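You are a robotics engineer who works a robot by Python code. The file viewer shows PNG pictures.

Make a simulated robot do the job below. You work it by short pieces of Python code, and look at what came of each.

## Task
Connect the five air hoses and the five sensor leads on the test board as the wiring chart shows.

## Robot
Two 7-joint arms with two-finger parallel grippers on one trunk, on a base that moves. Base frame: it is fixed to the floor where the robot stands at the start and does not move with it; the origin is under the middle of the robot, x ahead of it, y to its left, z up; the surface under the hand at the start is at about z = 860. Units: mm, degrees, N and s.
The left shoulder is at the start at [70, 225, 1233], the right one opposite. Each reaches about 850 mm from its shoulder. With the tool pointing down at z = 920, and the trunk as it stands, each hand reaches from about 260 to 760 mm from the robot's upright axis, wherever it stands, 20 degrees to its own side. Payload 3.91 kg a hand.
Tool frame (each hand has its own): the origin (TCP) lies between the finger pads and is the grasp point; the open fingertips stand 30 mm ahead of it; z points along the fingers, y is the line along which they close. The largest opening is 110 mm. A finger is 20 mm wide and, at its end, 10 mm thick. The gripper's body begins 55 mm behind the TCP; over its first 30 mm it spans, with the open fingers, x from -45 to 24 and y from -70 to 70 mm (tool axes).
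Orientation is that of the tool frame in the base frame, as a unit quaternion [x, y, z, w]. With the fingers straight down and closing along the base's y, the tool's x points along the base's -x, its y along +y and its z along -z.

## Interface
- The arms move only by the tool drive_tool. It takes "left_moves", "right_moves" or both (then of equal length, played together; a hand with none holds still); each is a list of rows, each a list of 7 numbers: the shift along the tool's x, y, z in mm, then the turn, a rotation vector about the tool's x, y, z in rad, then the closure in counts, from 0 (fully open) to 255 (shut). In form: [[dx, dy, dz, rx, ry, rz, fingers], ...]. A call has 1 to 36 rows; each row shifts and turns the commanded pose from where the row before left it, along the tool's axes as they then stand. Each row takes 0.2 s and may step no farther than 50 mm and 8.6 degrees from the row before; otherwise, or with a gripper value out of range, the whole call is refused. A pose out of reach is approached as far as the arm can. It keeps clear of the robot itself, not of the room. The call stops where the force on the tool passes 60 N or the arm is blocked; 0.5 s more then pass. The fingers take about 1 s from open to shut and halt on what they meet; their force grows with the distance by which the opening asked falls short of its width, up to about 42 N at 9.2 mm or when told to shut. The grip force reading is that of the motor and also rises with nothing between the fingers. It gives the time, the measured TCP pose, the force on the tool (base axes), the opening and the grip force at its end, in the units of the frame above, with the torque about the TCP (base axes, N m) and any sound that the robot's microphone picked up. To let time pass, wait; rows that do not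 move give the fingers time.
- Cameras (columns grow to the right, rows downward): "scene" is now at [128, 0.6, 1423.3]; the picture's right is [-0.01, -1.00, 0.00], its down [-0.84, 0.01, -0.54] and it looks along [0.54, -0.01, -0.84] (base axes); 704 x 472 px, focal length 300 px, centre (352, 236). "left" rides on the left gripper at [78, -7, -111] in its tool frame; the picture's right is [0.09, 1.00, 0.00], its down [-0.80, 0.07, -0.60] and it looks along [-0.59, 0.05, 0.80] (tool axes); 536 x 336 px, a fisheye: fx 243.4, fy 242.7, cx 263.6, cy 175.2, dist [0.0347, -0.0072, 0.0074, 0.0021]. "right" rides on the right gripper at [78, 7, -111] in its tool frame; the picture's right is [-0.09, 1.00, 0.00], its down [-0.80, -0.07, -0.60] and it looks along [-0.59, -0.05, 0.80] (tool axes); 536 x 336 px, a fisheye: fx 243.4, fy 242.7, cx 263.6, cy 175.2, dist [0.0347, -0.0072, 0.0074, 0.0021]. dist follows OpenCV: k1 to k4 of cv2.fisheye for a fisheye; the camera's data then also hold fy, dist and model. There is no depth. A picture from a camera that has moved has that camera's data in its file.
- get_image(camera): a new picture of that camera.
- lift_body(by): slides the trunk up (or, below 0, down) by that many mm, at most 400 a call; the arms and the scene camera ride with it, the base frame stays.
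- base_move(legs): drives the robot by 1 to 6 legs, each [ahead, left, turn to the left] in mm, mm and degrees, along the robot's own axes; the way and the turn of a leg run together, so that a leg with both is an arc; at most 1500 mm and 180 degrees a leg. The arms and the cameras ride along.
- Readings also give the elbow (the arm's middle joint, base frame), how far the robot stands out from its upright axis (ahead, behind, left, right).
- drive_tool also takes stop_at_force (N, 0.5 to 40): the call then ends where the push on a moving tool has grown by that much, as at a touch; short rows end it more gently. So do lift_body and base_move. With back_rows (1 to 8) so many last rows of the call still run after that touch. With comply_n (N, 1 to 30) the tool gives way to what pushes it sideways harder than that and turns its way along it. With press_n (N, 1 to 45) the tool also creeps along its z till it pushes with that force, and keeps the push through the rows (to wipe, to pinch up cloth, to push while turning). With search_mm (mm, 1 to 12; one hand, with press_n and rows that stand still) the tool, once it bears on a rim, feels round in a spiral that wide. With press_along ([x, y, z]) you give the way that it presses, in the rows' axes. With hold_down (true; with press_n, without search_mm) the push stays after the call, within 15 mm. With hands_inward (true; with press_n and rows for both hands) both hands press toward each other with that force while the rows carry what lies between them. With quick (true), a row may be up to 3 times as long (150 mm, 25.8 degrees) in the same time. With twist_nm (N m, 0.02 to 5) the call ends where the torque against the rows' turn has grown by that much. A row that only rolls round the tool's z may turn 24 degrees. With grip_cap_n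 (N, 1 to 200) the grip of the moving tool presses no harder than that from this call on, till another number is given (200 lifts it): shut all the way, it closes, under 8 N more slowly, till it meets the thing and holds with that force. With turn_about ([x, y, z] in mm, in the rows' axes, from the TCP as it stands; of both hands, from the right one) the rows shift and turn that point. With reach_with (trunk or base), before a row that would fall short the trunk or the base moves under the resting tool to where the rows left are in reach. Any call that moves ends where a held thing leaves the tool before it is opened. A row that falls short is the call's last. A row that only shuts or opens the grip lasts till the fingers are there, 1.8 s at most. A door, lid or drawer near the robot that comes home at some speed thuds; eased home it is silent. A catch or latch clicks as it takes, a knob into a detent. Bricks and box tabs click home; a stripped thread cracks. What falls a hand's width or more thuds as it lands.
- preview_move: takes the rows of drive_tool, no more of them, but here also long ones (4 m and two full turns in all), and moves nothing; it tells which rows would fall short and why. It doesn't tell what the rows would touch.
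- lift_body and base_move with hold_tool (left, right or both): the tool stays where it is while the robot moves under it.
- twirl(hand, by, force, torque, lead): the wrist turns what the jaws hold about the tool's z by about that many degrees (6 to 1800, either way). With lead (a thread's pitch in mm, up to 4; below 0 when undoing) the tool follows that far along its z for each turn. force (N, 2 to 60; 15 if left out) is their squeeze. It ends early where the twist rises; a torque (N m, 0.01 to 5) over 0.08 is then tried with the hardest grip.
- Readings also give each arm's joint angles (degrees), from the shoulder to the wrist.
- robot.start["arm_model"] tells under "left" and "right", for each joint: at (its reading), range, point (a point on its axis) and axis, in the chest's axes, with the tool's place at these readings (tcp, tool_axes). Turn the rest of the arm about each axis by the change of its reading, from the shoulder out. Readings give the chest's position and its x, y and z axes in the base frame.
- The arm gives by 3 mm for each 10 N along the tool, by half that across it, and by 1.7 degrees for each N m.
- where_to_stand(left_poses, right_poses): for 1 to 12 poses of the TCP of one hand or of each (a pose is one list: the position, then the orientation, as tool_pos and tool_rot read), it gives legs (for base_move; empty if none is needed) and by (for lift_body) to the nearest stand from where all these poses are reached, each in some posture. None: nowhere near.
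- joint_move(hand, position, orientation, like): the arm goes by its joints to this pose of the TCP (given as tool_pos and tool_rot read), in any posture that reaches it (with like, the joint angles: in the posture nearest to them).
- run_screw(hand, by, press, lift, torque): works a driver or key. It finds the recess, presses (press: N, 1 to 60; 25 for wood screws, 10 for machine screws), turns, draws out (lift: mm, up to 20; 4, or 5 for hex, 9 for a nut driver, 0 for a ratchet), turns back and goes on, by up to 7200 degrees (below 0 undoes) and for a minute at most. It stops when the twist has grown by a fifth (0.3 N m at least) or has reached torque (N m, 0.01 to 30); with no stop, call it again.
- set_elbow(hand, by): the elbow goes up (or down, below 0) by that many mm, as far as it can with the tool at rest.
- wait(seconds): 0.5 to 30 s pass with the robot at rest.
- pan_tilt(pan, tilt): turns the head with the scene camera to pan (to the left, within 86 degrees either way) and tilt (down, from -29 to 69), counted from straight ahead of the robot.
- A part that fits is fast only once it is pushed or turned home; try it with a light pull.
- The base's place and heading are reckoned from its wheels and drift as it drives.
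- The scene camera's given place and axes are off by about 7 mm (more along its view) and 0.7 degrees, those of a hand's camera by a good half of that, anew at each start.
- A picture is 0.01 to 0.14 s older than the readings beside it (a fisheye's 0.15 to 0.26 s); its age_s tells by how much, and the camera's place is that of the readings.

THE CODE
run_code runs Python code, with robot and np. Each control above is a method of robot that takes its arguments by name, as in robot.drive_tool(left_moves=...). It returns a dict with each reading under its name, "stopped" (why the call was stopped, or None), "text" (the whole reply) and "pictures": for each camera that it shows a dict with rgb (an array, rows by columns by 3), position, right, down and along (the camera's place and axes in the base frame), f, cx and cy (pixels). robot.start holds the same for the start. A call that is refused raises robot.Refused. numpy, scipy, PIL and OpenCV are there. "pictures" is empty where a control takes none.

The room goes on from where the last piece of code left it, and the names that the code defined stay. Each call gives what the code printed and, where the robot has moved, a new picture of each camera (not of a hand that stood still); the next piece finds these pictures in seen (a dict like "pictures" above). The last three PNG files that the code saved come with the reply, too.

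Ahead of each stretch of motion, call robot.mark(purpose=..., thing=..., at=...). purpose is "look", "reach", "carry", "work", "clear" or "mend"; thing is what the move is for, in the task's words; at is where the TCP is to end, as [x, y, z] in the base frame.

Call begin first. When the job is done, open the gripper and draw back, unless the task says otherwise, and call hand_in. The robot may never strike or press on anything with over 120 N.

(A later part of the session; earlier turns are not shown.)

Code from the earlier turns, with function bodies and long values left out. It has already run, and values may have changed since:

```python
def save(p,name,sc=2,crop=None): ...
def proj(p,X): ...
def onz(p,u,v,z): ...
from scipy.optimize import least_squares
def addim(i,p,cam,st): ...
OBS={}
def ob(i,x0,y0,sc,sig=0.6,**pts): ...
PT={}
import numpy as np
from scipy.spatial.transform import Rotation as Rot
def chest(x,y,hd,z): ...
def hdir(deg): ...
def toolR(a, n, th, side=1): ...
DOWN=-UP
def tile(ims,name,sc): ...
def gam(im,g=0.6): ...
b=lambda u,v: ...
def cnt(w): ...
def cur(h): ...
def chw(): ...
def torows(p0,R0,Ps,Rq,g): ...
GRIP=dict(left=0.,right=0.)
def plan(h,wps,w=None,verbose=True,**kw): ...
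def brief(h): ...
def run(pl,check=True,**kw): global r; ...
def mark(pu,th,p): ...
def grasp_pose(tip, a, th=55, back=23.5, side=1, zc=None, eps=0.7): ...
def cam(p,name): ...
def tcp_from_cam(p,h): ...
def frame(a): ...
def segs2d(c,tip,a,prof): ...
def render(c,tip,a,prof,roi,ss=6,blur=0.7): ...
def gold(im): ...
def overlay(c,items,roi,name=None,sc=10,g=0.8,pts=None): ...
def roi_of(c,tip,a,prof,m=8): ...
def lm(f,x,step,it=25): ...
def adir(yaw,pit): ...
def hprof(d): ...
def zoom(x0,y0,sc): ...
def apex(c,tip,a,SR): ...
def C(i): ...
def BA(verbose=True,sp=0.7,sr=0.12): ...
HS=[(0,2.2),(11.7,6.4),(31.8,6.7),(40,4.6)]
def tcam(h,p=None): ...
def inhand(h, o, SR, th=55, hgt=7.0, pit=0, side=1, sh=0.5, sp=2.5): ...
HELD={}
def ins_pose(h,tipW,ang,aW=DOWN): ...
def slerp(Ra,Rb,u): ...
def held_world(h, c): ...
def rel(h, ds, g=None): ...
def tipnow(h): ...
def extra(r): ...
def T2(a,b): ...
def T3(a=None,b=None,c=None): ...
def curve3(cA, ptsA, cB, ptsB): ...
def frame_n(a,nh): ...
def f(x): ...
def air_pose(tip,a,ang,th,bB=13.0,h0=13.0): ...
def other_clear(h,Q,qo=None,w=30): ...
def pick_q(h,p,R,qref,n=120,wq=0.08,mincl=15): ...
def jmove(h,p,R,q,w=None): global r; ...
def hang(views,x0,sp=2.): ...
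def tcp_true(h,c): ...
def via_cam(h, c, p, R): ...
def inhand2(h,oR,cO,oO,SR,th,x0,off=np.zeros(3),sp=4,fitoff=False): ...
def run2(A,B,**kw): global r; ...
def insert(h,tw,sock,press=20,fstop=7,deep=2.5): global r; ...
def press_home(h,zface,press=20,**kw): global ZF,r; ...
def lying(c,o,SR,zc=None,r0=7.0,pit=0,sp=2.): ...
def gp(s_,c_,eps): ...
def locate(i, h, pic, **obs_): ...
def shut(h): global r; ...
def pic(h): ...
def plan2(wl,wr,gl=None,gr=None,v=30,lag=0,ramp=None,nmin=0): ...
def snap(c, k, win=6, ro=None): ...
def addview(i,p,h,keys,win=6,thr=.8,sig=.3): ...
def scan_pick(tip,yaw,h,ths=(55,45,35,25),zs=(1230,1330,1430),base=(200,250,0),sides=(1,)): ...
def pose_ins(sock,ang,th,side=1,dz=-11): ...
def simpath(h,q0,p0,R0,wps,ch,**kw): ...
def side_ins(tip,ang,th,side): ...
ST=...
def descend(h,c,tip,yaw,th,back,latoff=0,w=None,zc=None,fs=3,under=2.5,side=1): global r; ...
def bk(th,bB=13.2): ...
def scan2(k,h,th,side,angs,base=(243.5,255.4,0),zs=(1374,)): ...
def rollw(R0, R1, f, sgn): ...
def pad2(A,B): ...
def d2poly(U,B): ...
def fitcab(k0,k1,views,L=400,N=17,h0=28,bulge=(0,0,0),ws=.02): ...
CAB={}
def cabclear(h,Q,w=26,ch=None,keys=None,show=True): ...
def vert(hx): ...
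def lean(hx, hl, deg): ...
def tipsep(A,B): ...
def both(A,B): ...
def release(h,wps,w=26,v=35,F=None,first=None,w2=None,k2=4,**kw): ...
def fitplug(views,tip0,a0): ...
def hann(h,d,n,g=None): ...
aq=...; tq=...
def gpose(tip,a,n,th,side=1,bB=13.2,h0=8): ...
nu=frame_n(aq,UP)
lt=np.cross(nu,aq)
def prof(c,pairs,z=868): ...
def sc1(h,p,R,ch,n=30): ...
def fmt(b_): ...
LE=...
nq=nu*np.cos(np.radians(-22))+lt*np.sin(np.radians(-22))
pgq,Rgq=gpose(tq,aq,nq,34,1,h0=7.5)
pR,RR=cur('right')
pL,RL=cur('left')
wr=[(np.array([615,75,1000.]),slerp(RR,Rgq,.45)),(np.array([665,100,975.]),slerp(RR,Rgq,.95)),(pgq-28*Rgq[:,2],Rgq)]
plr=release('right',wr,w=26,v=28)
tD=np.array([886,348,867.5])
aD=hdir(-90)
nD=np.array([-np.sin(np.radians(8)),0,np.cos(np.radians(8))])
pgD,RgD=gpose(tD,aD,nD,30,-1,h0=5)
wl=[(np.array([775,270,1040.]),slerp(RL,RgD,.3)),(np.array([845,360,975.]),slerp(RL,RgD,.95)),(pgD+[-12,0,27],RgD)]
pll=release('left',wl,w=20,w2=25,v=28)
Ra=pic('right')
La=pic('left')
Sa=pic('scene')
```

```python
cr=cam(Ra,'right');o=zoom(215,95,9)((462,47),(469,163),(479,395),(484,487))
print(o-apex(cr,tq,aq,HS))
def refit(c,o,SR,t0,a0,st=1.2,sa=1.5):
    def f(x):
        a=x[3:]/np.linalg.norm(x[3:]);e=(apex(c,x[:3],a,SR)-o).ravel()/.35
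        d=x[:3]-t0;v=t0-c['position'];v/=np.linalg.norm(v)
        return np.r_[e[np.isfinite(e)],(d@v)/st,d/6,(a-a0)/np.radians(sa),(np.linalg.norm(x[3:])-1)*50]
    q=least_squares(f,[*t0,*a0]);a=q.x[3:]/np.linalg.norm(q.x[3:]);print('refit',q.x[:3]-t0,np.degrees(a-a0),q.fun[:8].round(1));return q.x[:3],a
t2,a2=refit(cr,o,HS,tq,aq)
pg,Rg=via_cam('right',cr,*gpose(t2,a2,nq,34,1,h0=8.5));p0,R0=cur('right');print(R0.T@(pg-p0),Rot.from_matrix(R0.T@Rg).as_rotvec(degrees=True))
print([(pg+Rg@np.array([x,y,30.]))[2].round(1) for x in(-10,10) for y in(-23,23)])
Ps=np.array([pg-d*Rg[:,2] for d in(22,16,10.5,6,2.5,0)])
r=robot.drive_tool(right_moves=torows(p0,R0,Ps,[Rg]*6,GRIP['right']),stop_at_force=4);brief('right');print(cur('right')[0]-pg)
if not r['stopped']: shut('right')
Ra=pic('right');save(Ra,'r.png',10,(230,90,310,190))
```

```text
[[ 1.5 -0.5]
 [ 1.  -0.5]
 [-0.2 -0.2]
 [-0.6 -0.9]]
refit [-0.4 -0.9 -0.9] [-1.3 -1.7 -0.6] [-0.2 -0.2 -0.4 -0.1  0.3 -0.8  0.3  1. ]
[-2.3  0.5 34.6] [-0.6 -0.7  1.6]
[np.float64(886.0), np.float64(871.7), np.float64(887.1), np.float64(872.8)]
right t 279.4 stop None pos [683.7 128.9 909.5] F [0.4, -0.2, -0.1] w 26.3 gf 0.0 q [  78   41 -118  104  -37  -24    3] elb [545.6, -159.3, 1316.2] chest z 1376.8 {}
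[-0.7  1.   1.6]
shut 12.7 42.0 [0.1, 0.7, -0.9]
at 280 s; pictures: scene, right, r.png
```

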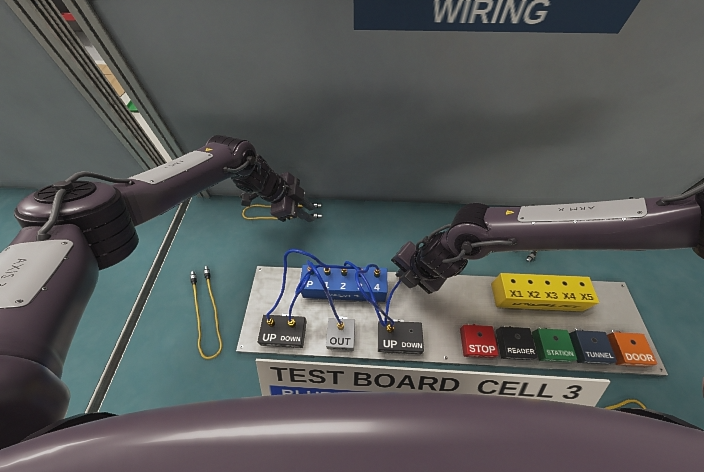

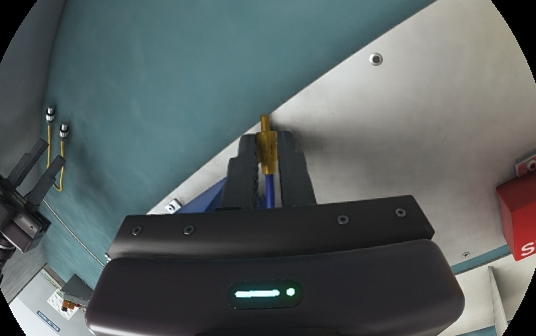

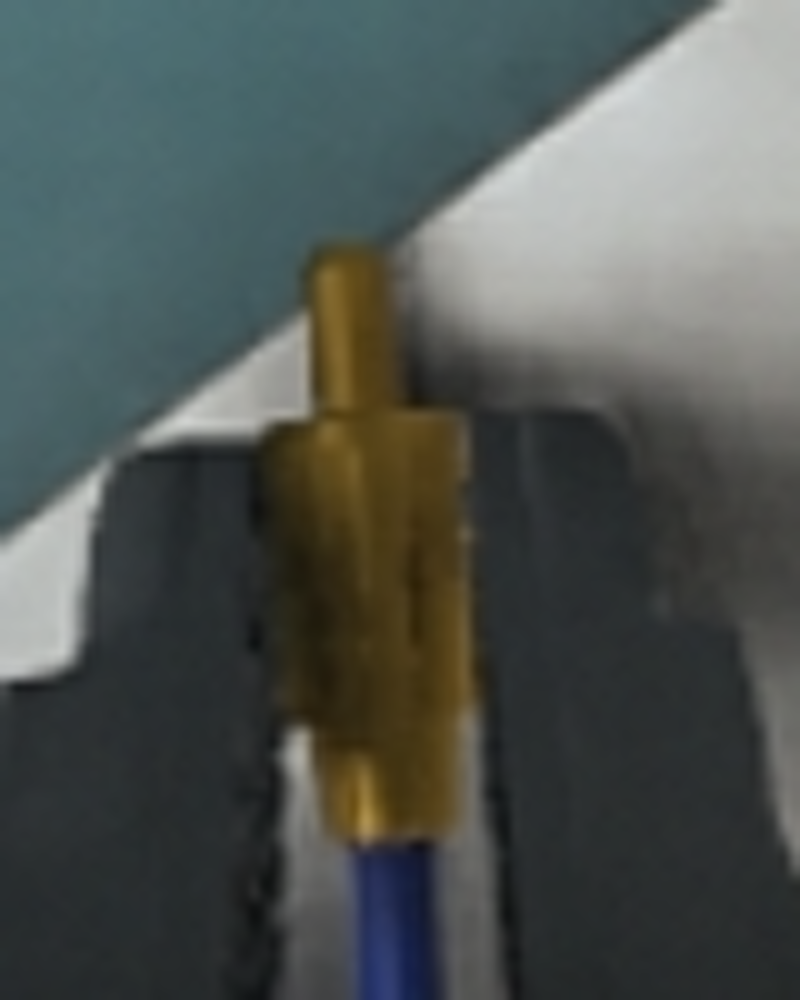

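```python
o=zoom(230,90,10)((349,241),(365,410),(386,720),(393,842))
HELD['right']=inhand('right',o,HS,34,7.5,0,1,1.2);print(HELD['right'])
p0,R0=cur('right');hr=300
pf,Rf=ins_pose('right',PT['BD']+[0,0,7],hr)
def tipw(h,T,R): return np.asarray(T,float)-R@HELD[h][0],R
wr=[tipw('right',(702,116,900),slerp(R0,Rf,.12)),tipw('right',(655,80,930),slerp(R0,Rf,.65)),tipw('right',(590,92,928),Rf),tipw('right',PT['BD']+[5,-7,16],Rf),(pf,Rf)]
pl=plan('right',wr,v=20,ramp=3);cabclear('right',pl['Q'],13,keys=['h5','h3','h2'])
mark('mend','RIGHT DOWN hose plug back to RIGHT PIN DOWN',pf)
run(pl)
Ra=pic('right');Sa=pic('scene');addview('r40',Ra,'right',['BD'],win=7);print(proj(C('r40'),PT['BD']))
save(Ra,'r.png',8,(195,60,325,180));save(Sa,'s.png',8,(325,235,465,360))
```

```text
inhand [29.   7.6 -0.2  1.8 -0.6] res [ 0.4  0.5 -0.6 -0.3 -0.2 -0.4  0.3  0.3  0.1  0.7 -0.2 -0.3]
(array([18.7,  0.4, 39.3]), array([0.8, 0. , 0.5]))
plan 15 rows ok True clear 14 ybox@10 jm 29 qend [  68   54 -111   94  -43   42    9]
  cables {'h3': (53, 0, 20), 'h2': (137, 14, 0), 'h5': (12, 0, 20)}
right t 283.5 stop None pos [565.  111.2 944.6] F [0.0, -0.1, -0.1] w 12.7 gf 41.6 q [  67   55 -111   95  -43   41    8] elb [481.5, -208.7, 1296.4] chest z 1377.2 {}
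  err [ 0.4  0.3 -1.3] rot [ 0.3  0.1 -0.3]
r40 BD [0.1, -0.9] q2.2
[265.1 104.8]
at 283 s; pictures: scene, right, r.png, s.png
```

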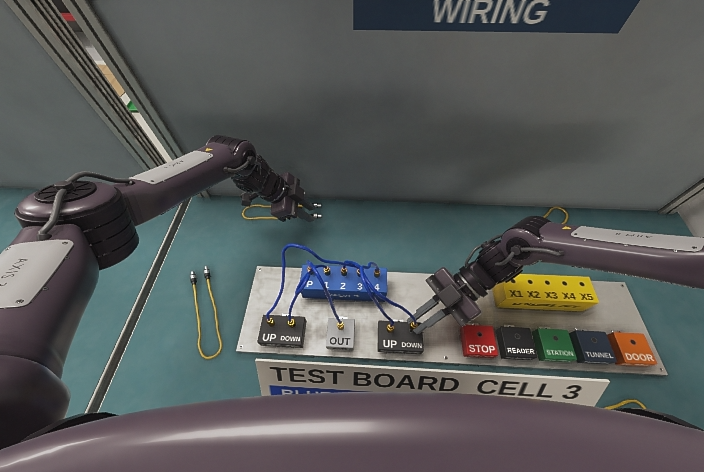

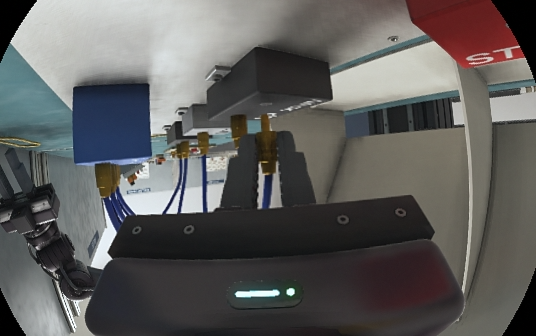

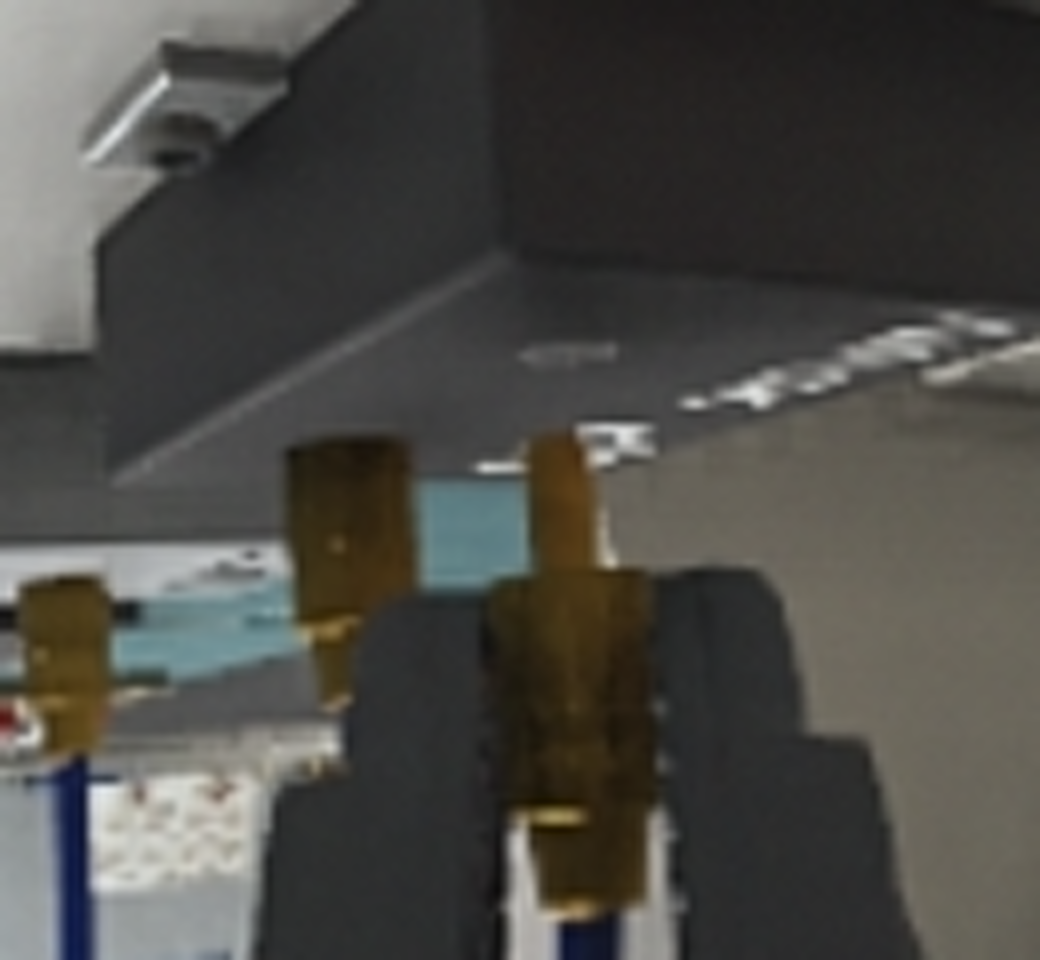

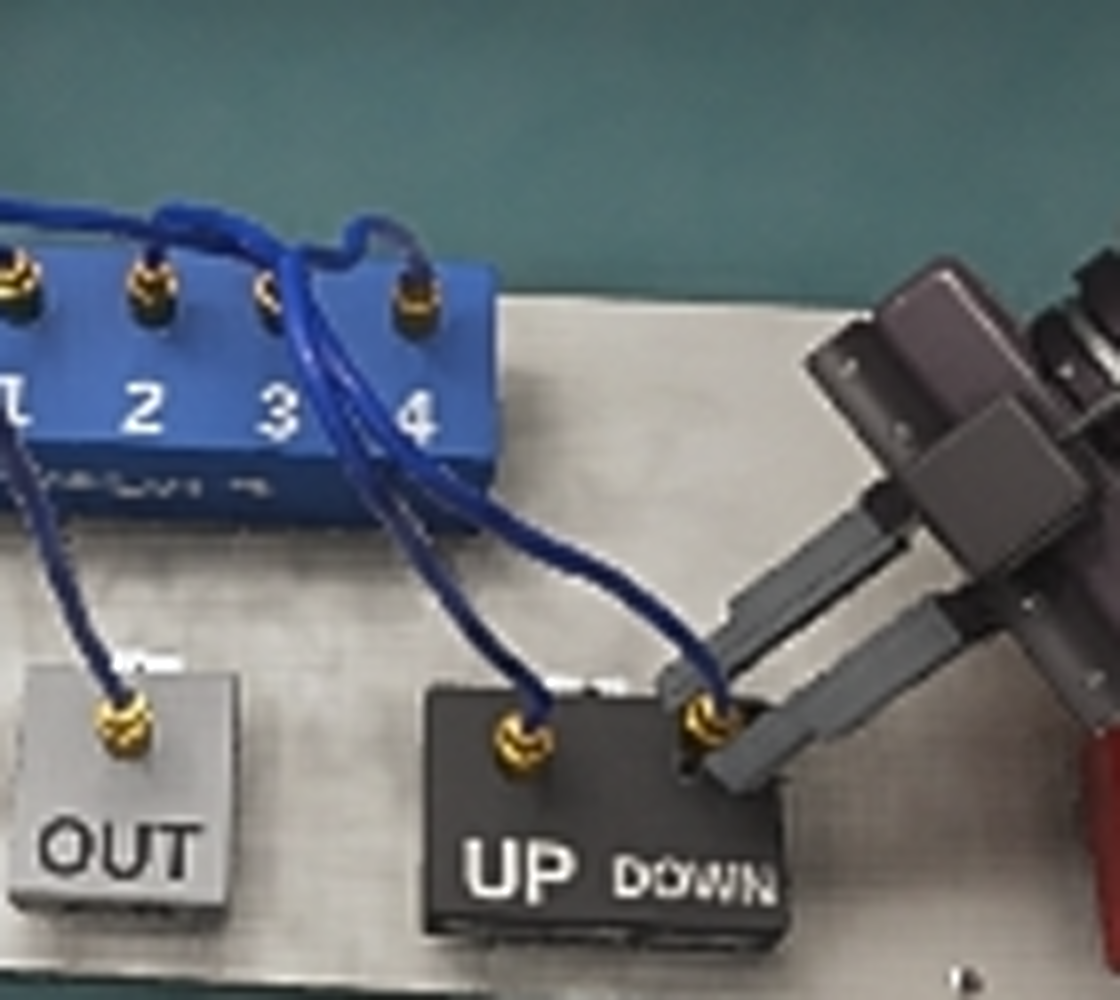

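```python
ob('r40',195,60,8,sig=.3,BD=(568,353));ob('r40',195,60,8,sig=.5,BU=(348,447),OUT=(63,584))
BA(False,sp=1.5,sr=.25)
tw,aw=held_world('right',C('r40'));print(tw,aw,PT['BD']-tw,'reading',tipnow('right'),{kk[1]:np.round(np.array(v[:2])-proj(C('r40'),PT[kk[1]]),1).tolist() for kk,v in OBS.items() if kk[0]=='r40'})
o=zoom(195,60,8)((555,428),(566,571),(584,813),(591,912));print(o-apex(tcam('right'),*HELD['right'],HS))
tw=tw-0.8*hdir(300)
mark('work','push the hose plug into RIGHT PIN DOWN',cur('right')[0]+[0,0,-19])
ok=insert('right',tw,PT['BD'])
Ra=pic('right');save(Ra,'r.png',8,(195,60,325,180))
```

```text
[554.9 129.5 910. ] [-0.  0. -1.] [-2.2  1.5 -7.9] reading [553.2 131.5 908. ] {'BD': [-0.1, 0.1], 'BU': [0.4, -0.4], 'OUT': [0.0, 0.1]}
[[-0.7 -0.8]
 [-0.5  0.5]
 [-0.5 -0.2]
 [-0.5 -0.3]]
depth 5.6 [-0.9, 1.9, -1.6] None stopped in row 11 (r
pressed depth 10.4 [-1.4, -2.1, 19.2] HEARD snap None
at 287 s; pictures: scene, right, r.png
```

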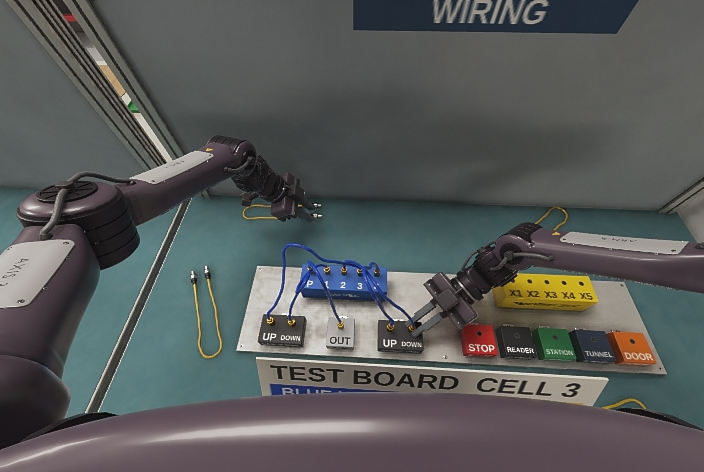

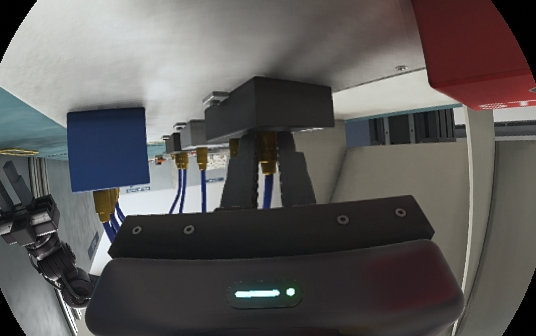

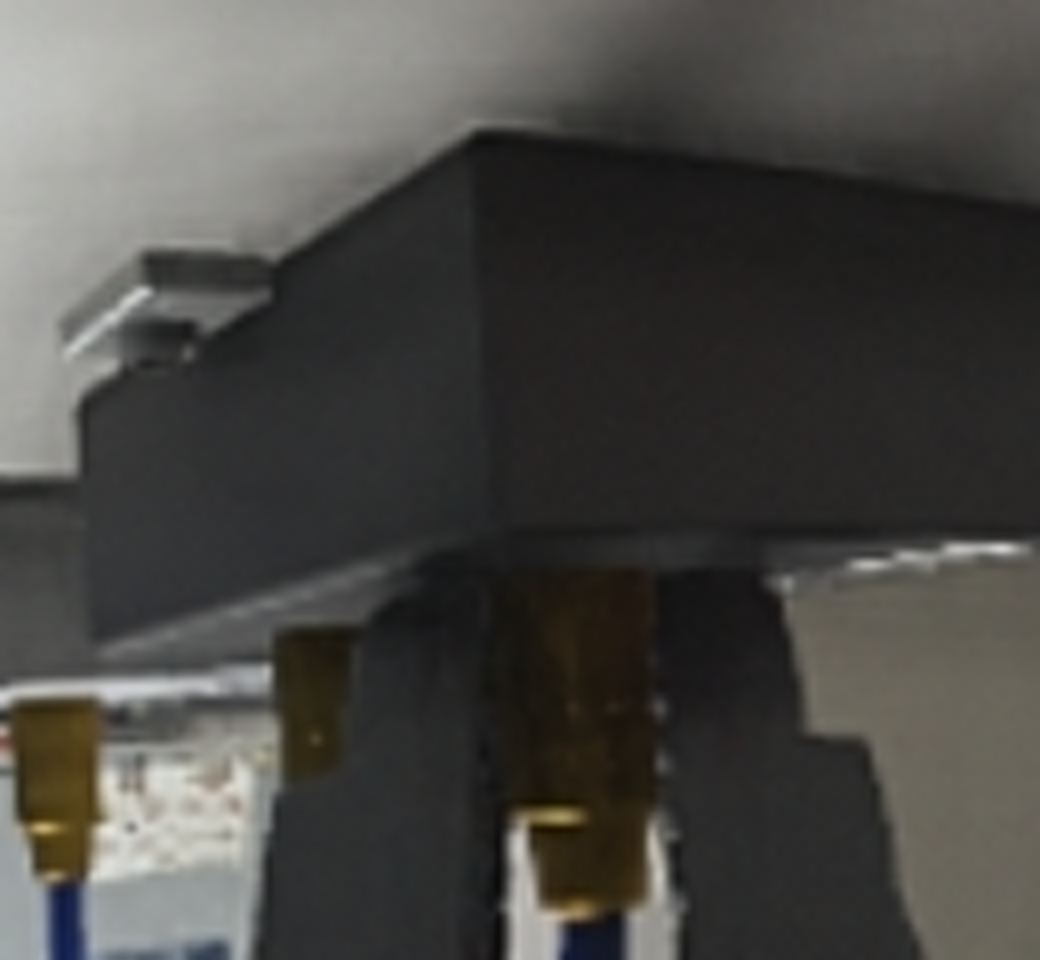

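```python
La=pic('left');addim('l41',La,'left',ST);cl_=cam(La,'left')
LP=[(0,3.4,.8,4.2),(.8,4.2,11.5,4.2),(11.5,6.9,13.6,6.9),(13.6,7.4,23.6,7.4),(23.6,6.9,32,6.9),(32,5.4,40,3.6)]
overlay(C('r36'),[(np.array([769.3,-169.8,867.4]),hdir(132.5),LP),(np.array([739.6,-196,867.4]),hdir(132.5),LP)],(165,0,250,90),name='r.png',sc=13)
save(gam(La['rgb'],.7),'l.png',14,(262,80,352,140))
```

```text
at 287 s; pictures: r.png, l.png
```

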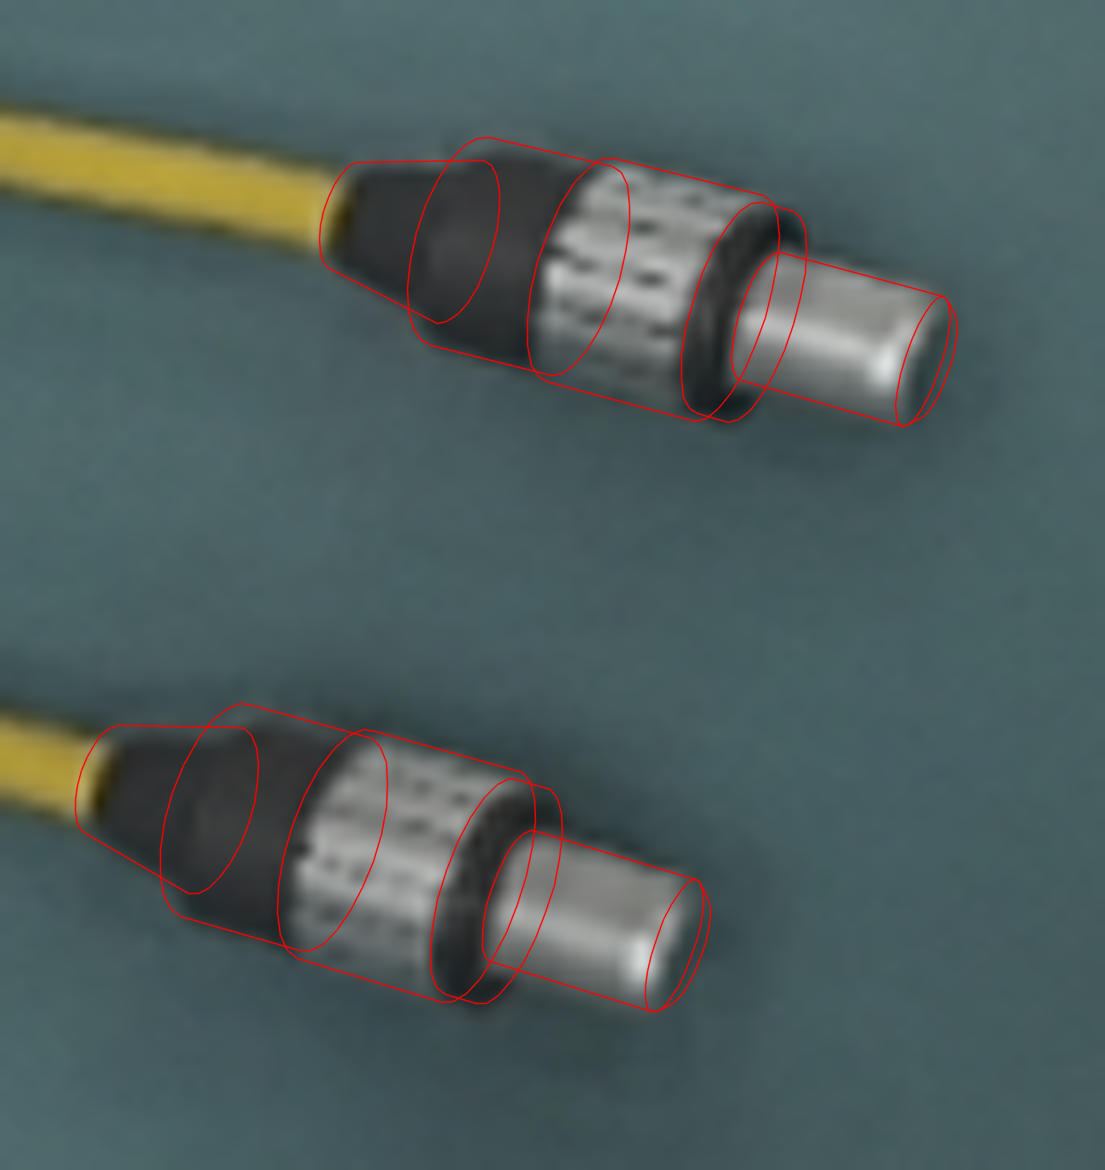

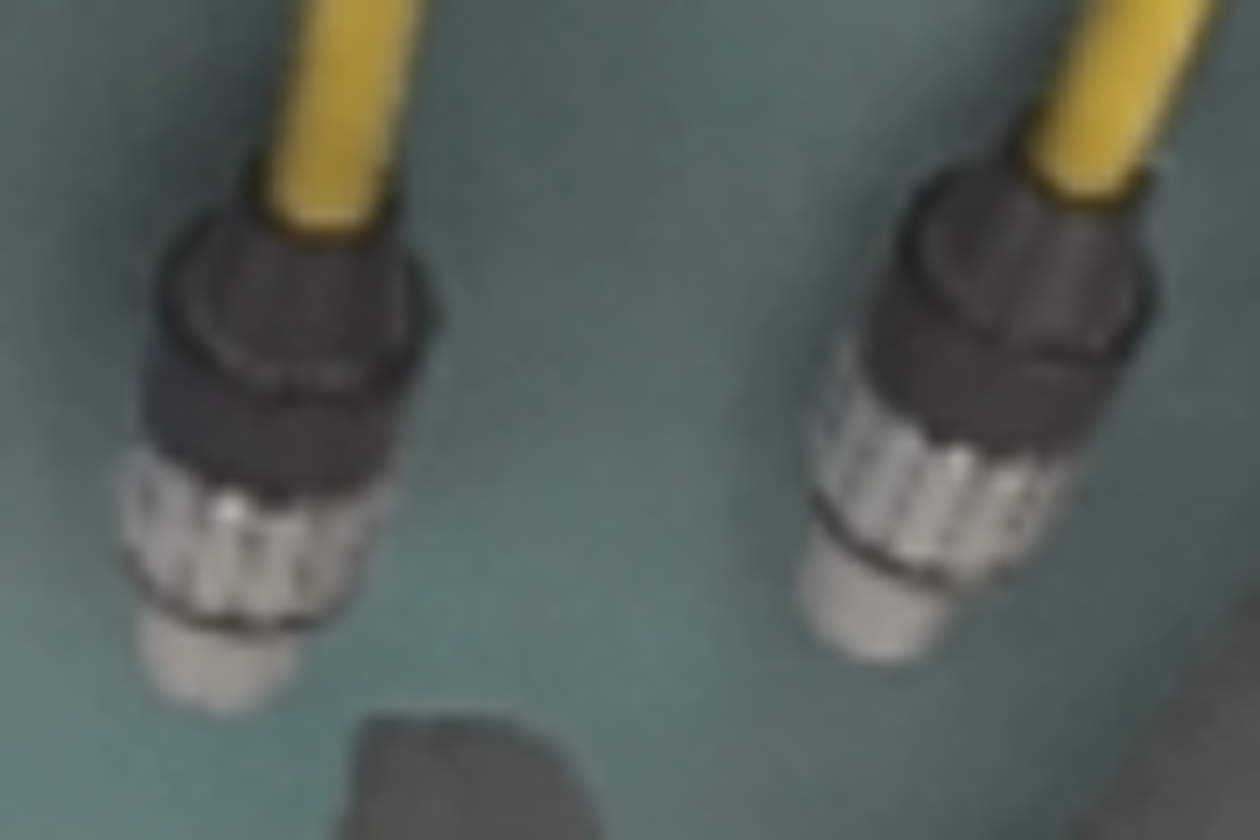

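```python
LS=[(0.3,3.9),(13.6,7.3),(23.4,6.9),(39.4,2.8)]
LP=[(0,3.4,.8,4.2),(.8,4.2,11.5,4.2),(11.5,6.7,13.6,6.7),(13.6,7.3,23.4,7.3),(23.4,6.6,31.3,6.6),(31.3,5.2,39.4,3.4)]
o=zoom(262,80,14)((215,713),(232,620),(258,497),(322,232))
tip,yaw,pit=lying(cl_,o,LS,r0=7.2)
for u in zoom(190,90,6)((1105,0),(950,215),(800,425)): print(onz(cl_,*u,860))
aD=hdir(yaw);nD=frame_n(aD,np.array([-np.sin(np.radians(7)),0,np.cos(np.radians(7))]))
pgD,RgD=gpose(tip,aD,nD,30,-1,h0=5.2)
print([(pgD+RgD@np.array([x,y,z])).round().tolist() for x,z in((-45,-55),(24,-55),(24,-110),(-45,-110)) for y in(-70,70)])
pl=plan('left',[(pgD,RgD)],v=8)
```

```text
lying [888.8 344.8 867.1 -90.4   0.1] res [-0.4 -0.5  0.2  0.3  0.3  0.9 -0.1 -0.6 -0.2  0. ]
[958.7 382.8 860. ]
[955.7 333.8 860. ]
[952.8 262.6 860. ]
[[808.0, 371.0, 954.0], [947.0, 370.0, 971.0], [812.0, 430.0, 920.0], [951.0, 430.0, 937.0], [807.0, 458.0, 967.0], [946.0, 457.0, 984.0], [802.0, 398.0, 1001.0], [941.0, 397.0, 1018.0]]
plan 6 rows ok True clear 13 wall@5 jm 17 qend [  67    8 -107   19  -44   37   21]
at 287 s; pictures: none, as the robot has not moved
```

```python
def descend2(h,c,pose,side,fs=3,under=2.5,w=None):
    global r
    pg,Rg=via_cam(h,c,*pose);pg[2]=(pg[2]+pose[0][2])/2
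    p0,R0=cur(h);H=p0[2]-pg[2];zs=[z_ for z_ in(45,38,31,24,19,14.5,10.5,7,4.5,2.8,1.4,0,-1.2,-under) if z_<H-1.5]
    Ps=np.array([pg+[0,0,z_] for z_ in zs]);d=(p0-pg)[:2];Ps[0,:2]+=d*.5;Ps[1,:2]+=d*.12*(np.linalg.norm(d)>8)
    Rq=[slerp(R0,Rg,.6)]+[Rg]*(len(zs)-1);g=GRIP[h] if w is None else cnt(w);rows=torows(p0,R0,Ps,Rq,g)
    pv=robot.preview_move(**{h+'_moves':rows})
    if 'would fall short' in pv['text']: print(pv['text']);return 99
    r=robot.drive_tool(**{h+'_moves':rows},stop_at_force=fs);GRIP[h]=g
    p,R=cur(h);print('err',p-pg,r[h+'_ft_force'],(r['stopped'] or 'no stop')[:18],np.round(r[h+'_joint angles']));return (p-pg)[2]
pR,RR=cur('right');RW=toolR(DOWN,hdir(272),55,1)
wr=[(np.array([640,40,1010.]),slerp(RR,RW,.5)),(np.array([775,70,1000.]),RW)]
plr=release('right',wr,w=26,w2=36,v=30);cabclear('right',plr['Q'][2:])
mark('clear','let go of the RIGHT DOWN hose',wr[-1][0])
if run(plr) is not False:
    La=pic('left');cl2=cam(La,'left');print(o-apex(cl2,tip,aD,LS))
    save(gam(La['rgb'],.7),'l.png',14,(262,80,352,140))
```

```text
plan 11 rows ok True clear 10 ybox@2 jm 34 qend [  79   47 -103   79  -50   27   34]
  cables {'h3': (150, 0, 0), 'h1': (223, 0, 0), 'h2': (182, 0, 0), 'h4': (61, 0, 0), 'h5': (81, 0, 0)}
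right t 291.4 stop None pos [ 774.2   72.8 1002.9] F [0.0, 0.1, -0.1] w 35.5 gf 0.0 q [  79   49 -101   82  -51   24   34] elb [518.9, -186.6, 1336.0] chest z 1375.9 {}
  err [-0.8  2.8  2.9] rot [-0.5 -0.6  0.1]
[[ 4.8 -2.5]
 [ 4.8 -3. ]
 [ 4.9 -3.4]
 [ 5.6 -2.9]]
at 291 s; pictures: scene, right, l.png
```

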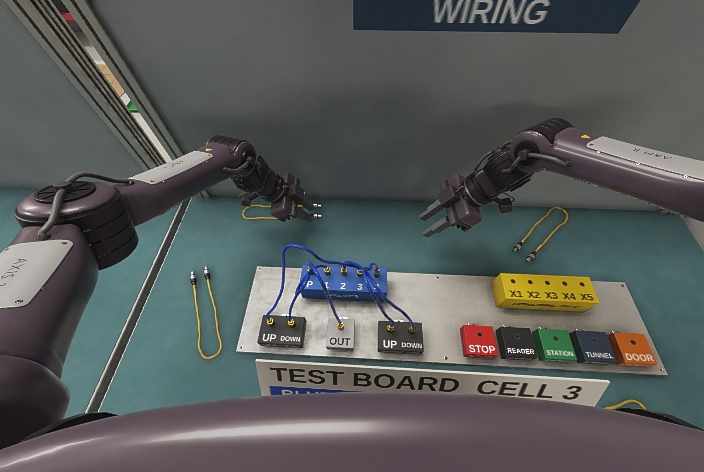

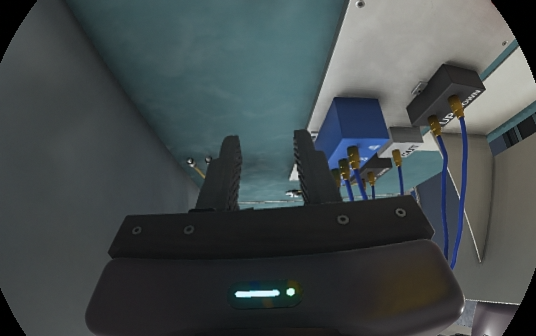

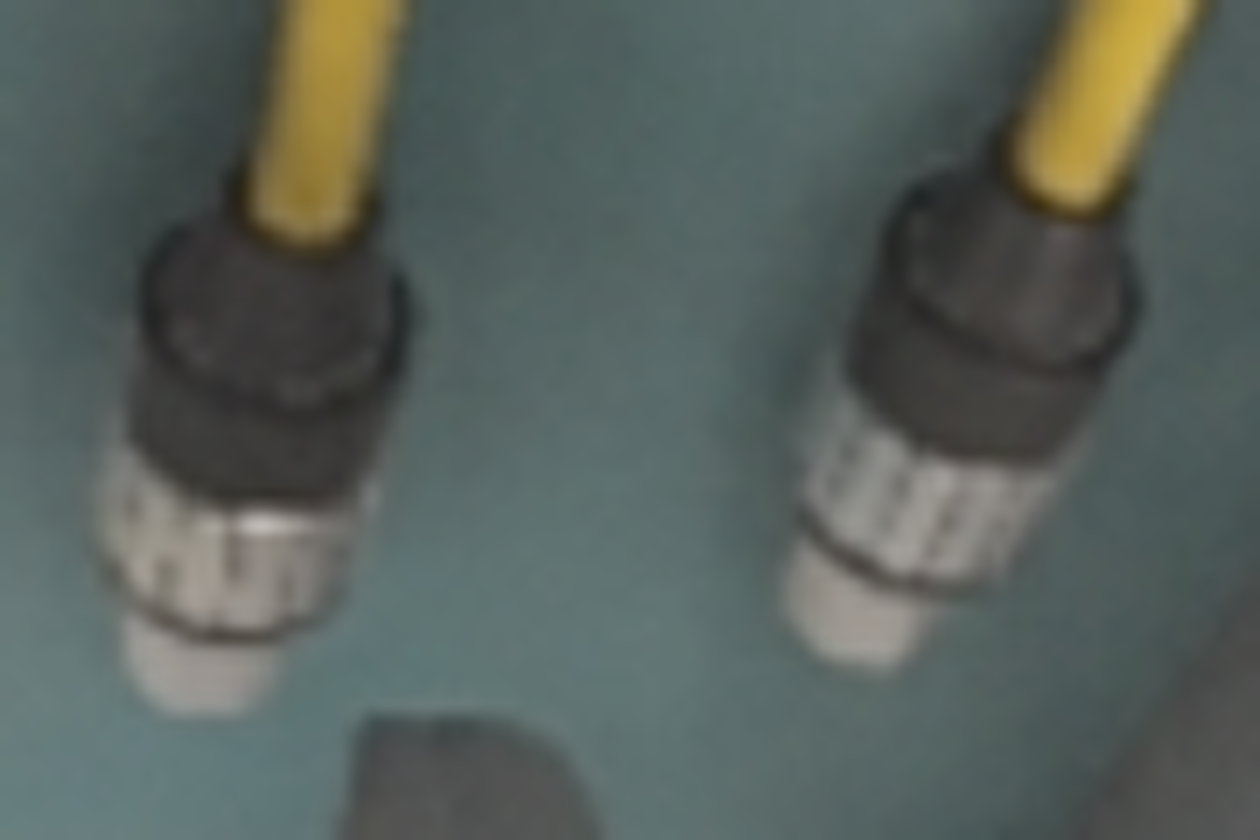

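```python
o=zoom(262,80,14)((197,719),(214,630),(240,508),(302,247))
tip,yaw,pit=lying(cl2,o,LS,r0=7.2)
aD=hdir(yaw);nD=frame_n(aD,np.array([-np.sin(np.radians(7)),0,np.cos(np.radians(7))]))
pose=gpose(tip,aD,nD,30,-1,h0=5.2)
mark('reach','plug of the TUNNEL lead',pose[0])
dz=descend2('left',cl2,pose,-1)
if dz<3.5: shut('left')
La=pic('left');save(gam(La['rgb'],.7),'l.png',10,(225,100,305,200))
```

```text
lying [891.3 347.2 866.7 -90.2  -1. ] res [-0.3 -0.4  0.1  0.3  0.2  1.1 -0.  -0.9 -0.3 -0.5]
err [ 0.5 -0.8 -0.2] [0.7, -1.4, -0.2] stopped in row 11  [  68.   11. -103.   23.  -46.   33.   20.]
shut 12.6 42.2 [-0.3, -0.7, 0.2]
at 296 s; pictures: scene, left, l.png
```

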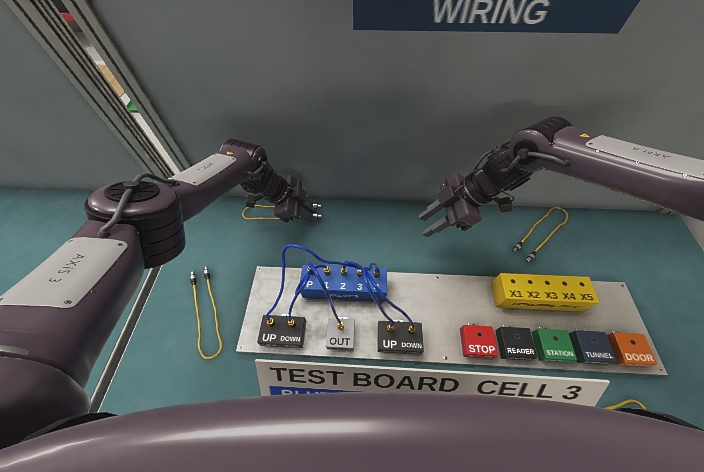

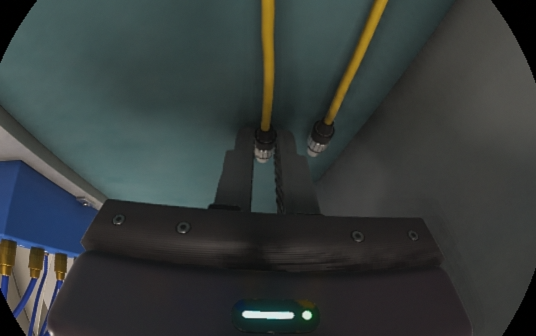

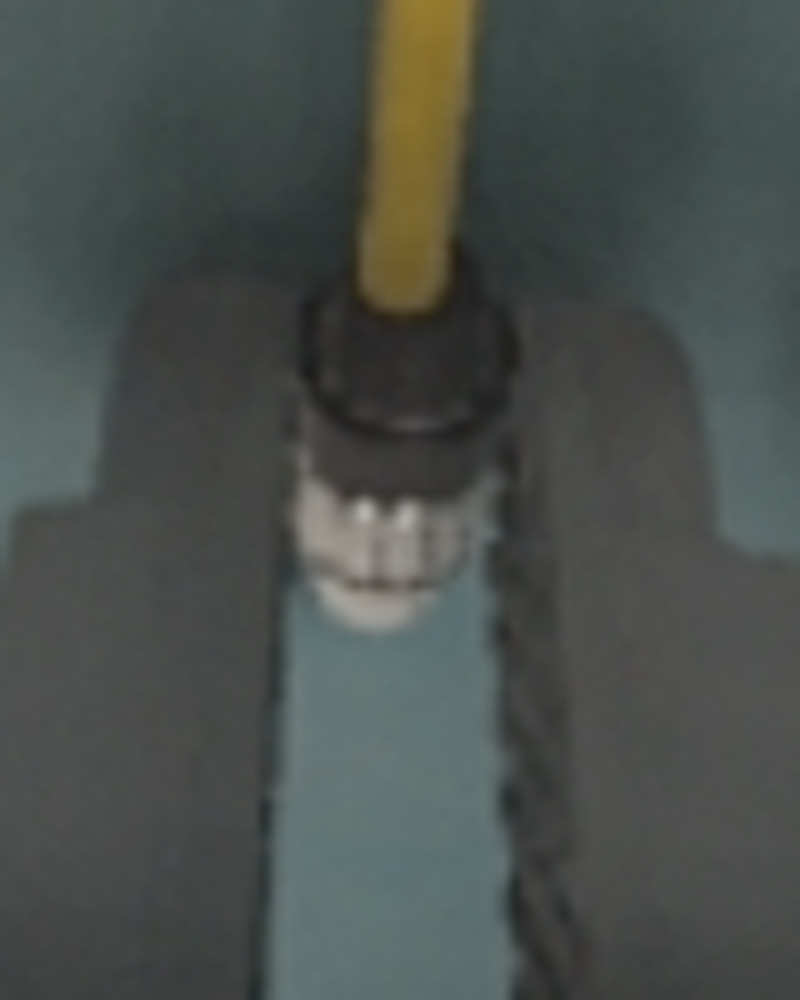

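```python
o=zoom(225,100,10)((375,634),(381,583),(392,498),(405,316))
HELD['left']=inhand('left',o,LS,30,5.2,0,-1,1);print(HELD['left'])
p0,R0=cur('left');pf,Rf=ins_pose('left',(765,330,1205),100)
wl=[(p0+[-8,0,30],R0),(np.array([820,400,1020.]),rollw(R0,Rf,.1,1)),(np.array([765,400,1160.]),rollw(R0,Rf,.45,1)),(pf,Rf)]
pl=plan('left',wl,v=26,ramp=5);cabclear('left',pl['Q']);print(pl['Q'][::4].round())
chR=chest(229,-80,0,1375);dB=np.array([229-243.5,-80-255.4,0])
for k,hh in(('X5',75),('X5',90),('X5',105),('TUNNEL',100),('TUNNEL',120)):
    T=ins_pose('left',PT[k]+[0,0,-11],hh);q=simpath('left',pl['Q'][-1],pf+dB,Rf,[(T[0]+[10,40,120],T[1]),T],chR);print(k,hh);cabclear('left',[q],13,chR)
```

```text
inhand [31.9  4.4  0.1  0.3  1.5] res [ 0.4 -1.1 -0.1  0.5 -0.9  2.3  0.5 -1.5 -0.8  0.1  0.1  0.8]
(array([-19.9,   0.6,  42.1]), array([-0.9,  0. ,  0.5]))
plan 31 rows ok True clear 13 wall@0 jm 23 qend [  95   65  -95  107  -33   33 -111]
  cables {'h3': (81, 8, 20), 'h1': (127, 5, 20), 'h2': (107, 5, 20), 'h4': (157, 4, 20), 'h5': (191, 24, 10)}
[[  68.   12. -102.   25.  -47.   32.   20.]
 [  71.   31.  -93.   57.  -51.   19.   19.]
 [  77.   47.  -91.   82.  -51.   17.    9.]
 [  83.   56.  -92.   95.  -50.   20.  -13.]
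 [  89.   62.  -92.  103.  -49.   25.  -36.]
 [  91.   65.  -93.  107.  -43.   25.  -60.]
 [  92.   66.  -94.  108.  -37.   28.  -85.]
 [  94.   65.  -95.  108.  -34.   32. -107.]]
  sim 14 ok True clear 17 ybox@13 jm 37 [  66   14 -110   73  -16   29 -132]
X5 75
  cables {'h3': (164, 0, 74), 'h1': (142, 0, 74), 'h2': (111, 0, 74), 'h4': (112, 0, 77), 'h5': (73, 0, 76)}
  sim 14 ok True clear 17 ybox@13 jm 34 [  63   20 -108   84   -8   10 -126]
X5 90
  cables {'h3': (142, 0, 74), 'h1': (113, 0, 74), 'h2': (83, 0, 74), 'h4': (86, 0, 78), 'h5': (50, 0, 77)}
  sim 14 ok True clear 18 ybox@13 jm 29 [  59   22 -109   92    1   -8 -122]
X5 105
  cables {'h3': (131, 0, 74), 'h1': (97, 0, 74), 'h2': (69, 0, 74), 'h4': (72, 0, 78), 'h5': (41, 0, 77)}
  sim 16 ok True clear -1 chart@15 jm 18 [  50   24 -114  100    8  -12 -133]
TUNNEL 100
  cables {'h3': (122, 0, 74), 'h1': (78, 0, 74), 'h2': (53, 0, 74), 'h4': (56, 0, 78), 'h5': (43, 0, 77)}
  sim 16 ok True clear -30 chart@15 jm 12 [  43   20 -119  102   30  -32 -137]
TUNNEL 120
  cables {'h3': (131, 0, 74), 'h1': (87, 0, 74), 'h2': (57, 0, 74), 'h4': (69, 0, 77), 'h5': (54, 0, 74)}
at 296 s; pictures: none, as the robot has not moved
```

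```python
pf,Rf=ins_pose('left',(750,330,1205),90)
wl=[(p0+[-8,0,30],R0),(np.array([820,400,1020.]),rollw(R0,Rf,.1,1)),(np.array([762,400,1160.]),rollw(R0,Rf,.45,1)),(pf,Rf)]
pl=plan('left',wl,v=26,ramp=5);cabclear('left',pl['Q']);print(other_clear('left',pl['Q']).min())
mark('carry','TUNNEL lead, lifted so that its other plug hangs free',pf)
run(pl)
r=robot.wait(seconds=3)
ims=[]
for k in range(3):
    Ra=pic('right');ims.append(Ra['rgb'][90:215,200:340])
Sa=pic('scene');tile(ims,'r.png',3);save(Sa,'s.png',2)
```

```text
plan 32 rows ok True clear 13 wall@0 jm 23 qend [  98   62  -98  103  -37   43 -118]
  cables {'h3': (83, 8, 20), 'h1': (127, 5, 20), 'h2': (108, 5, 20), 'h4': (158, 4, 20), 'h5': (185, 25, 10)}
278.0125670750373
left t 303.4 stop None pos [ 748.   356.6 1242.6] F [-0.5, -0.8, -0.5] w 12.6 gf 42.3 q [  95   62  -95  103  -38   42 -119] elb [472.4, 727.6, 1392.7] chest z 1381.7 {}
  err [-2.  -0.1 -0.5] rot [-0.   0.2  0. ]
at 309 s; pictures: scene, left, r.png, s.png
```

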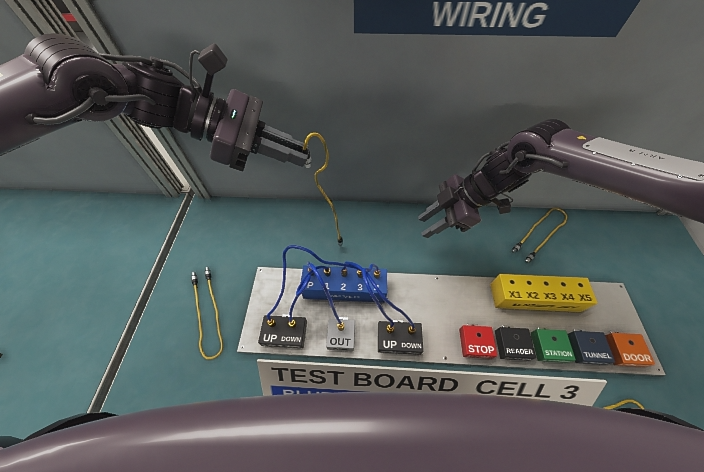

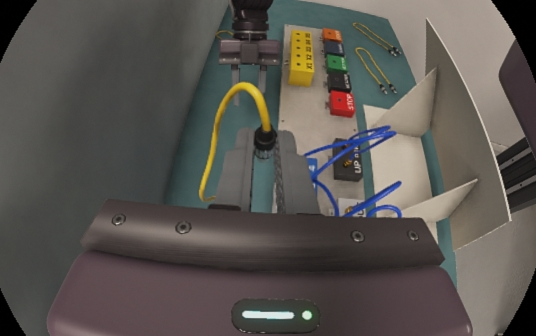

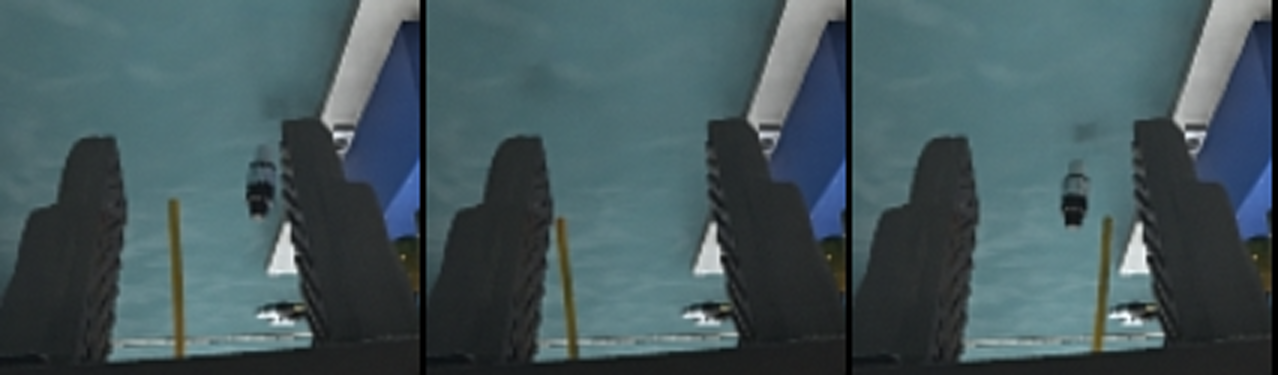

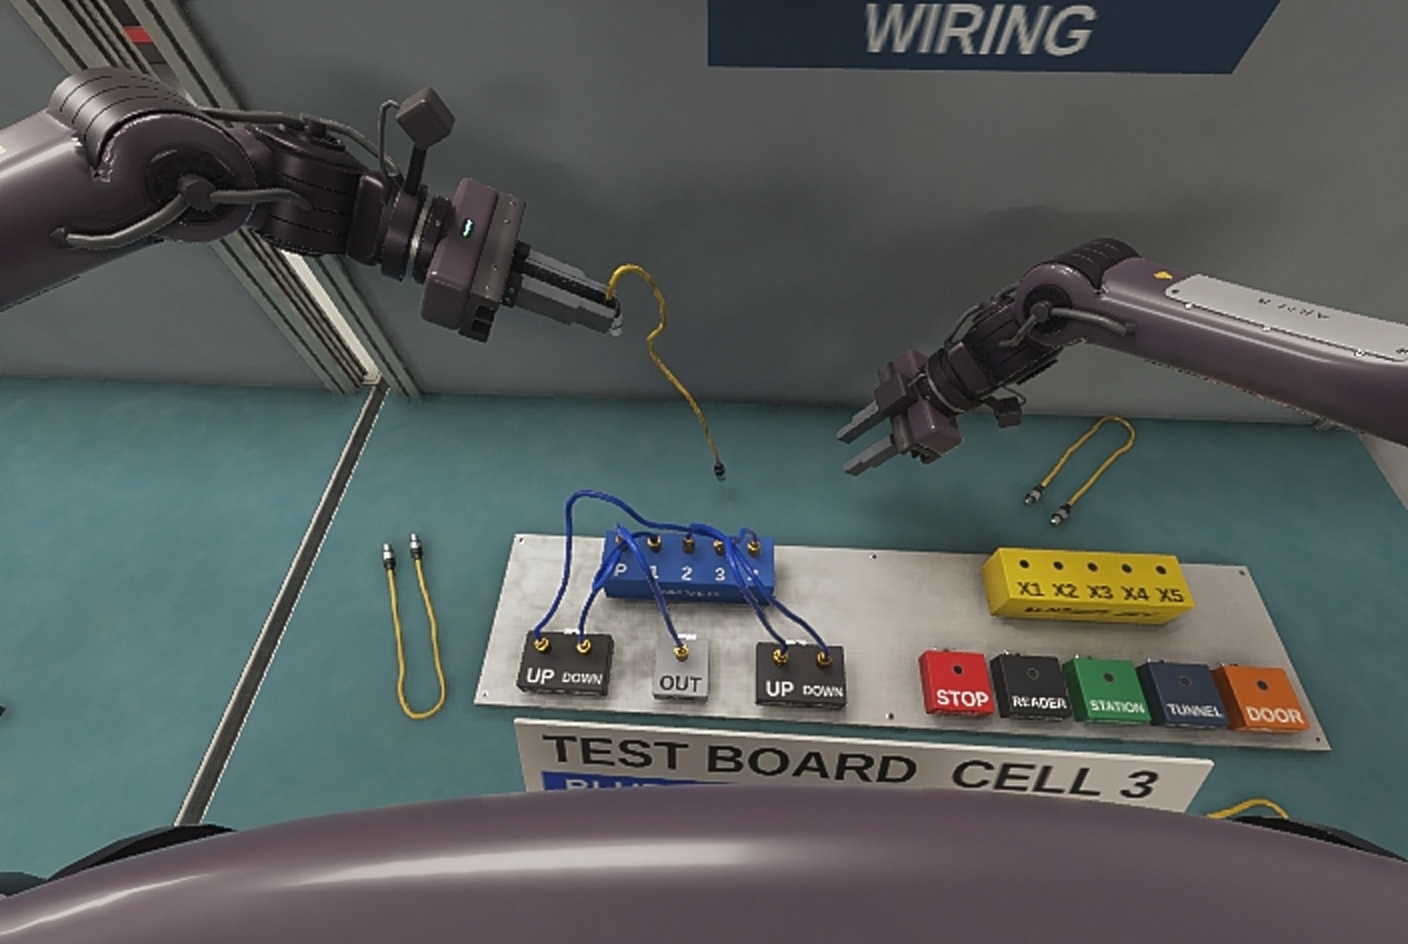

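```python
r=robot.wait(seconds=5)
ims=[]
for k in range(6):
    Sa=pic('scene');ims.append(Sa['rgb'][190:262,315:385])
tile(ims,'s.png',3);Ra=pic('right');save(Ra,'r.png',5,(200,90,340,215))
```

```text
at 320 s; pictures: scene, s.png, r.png
```

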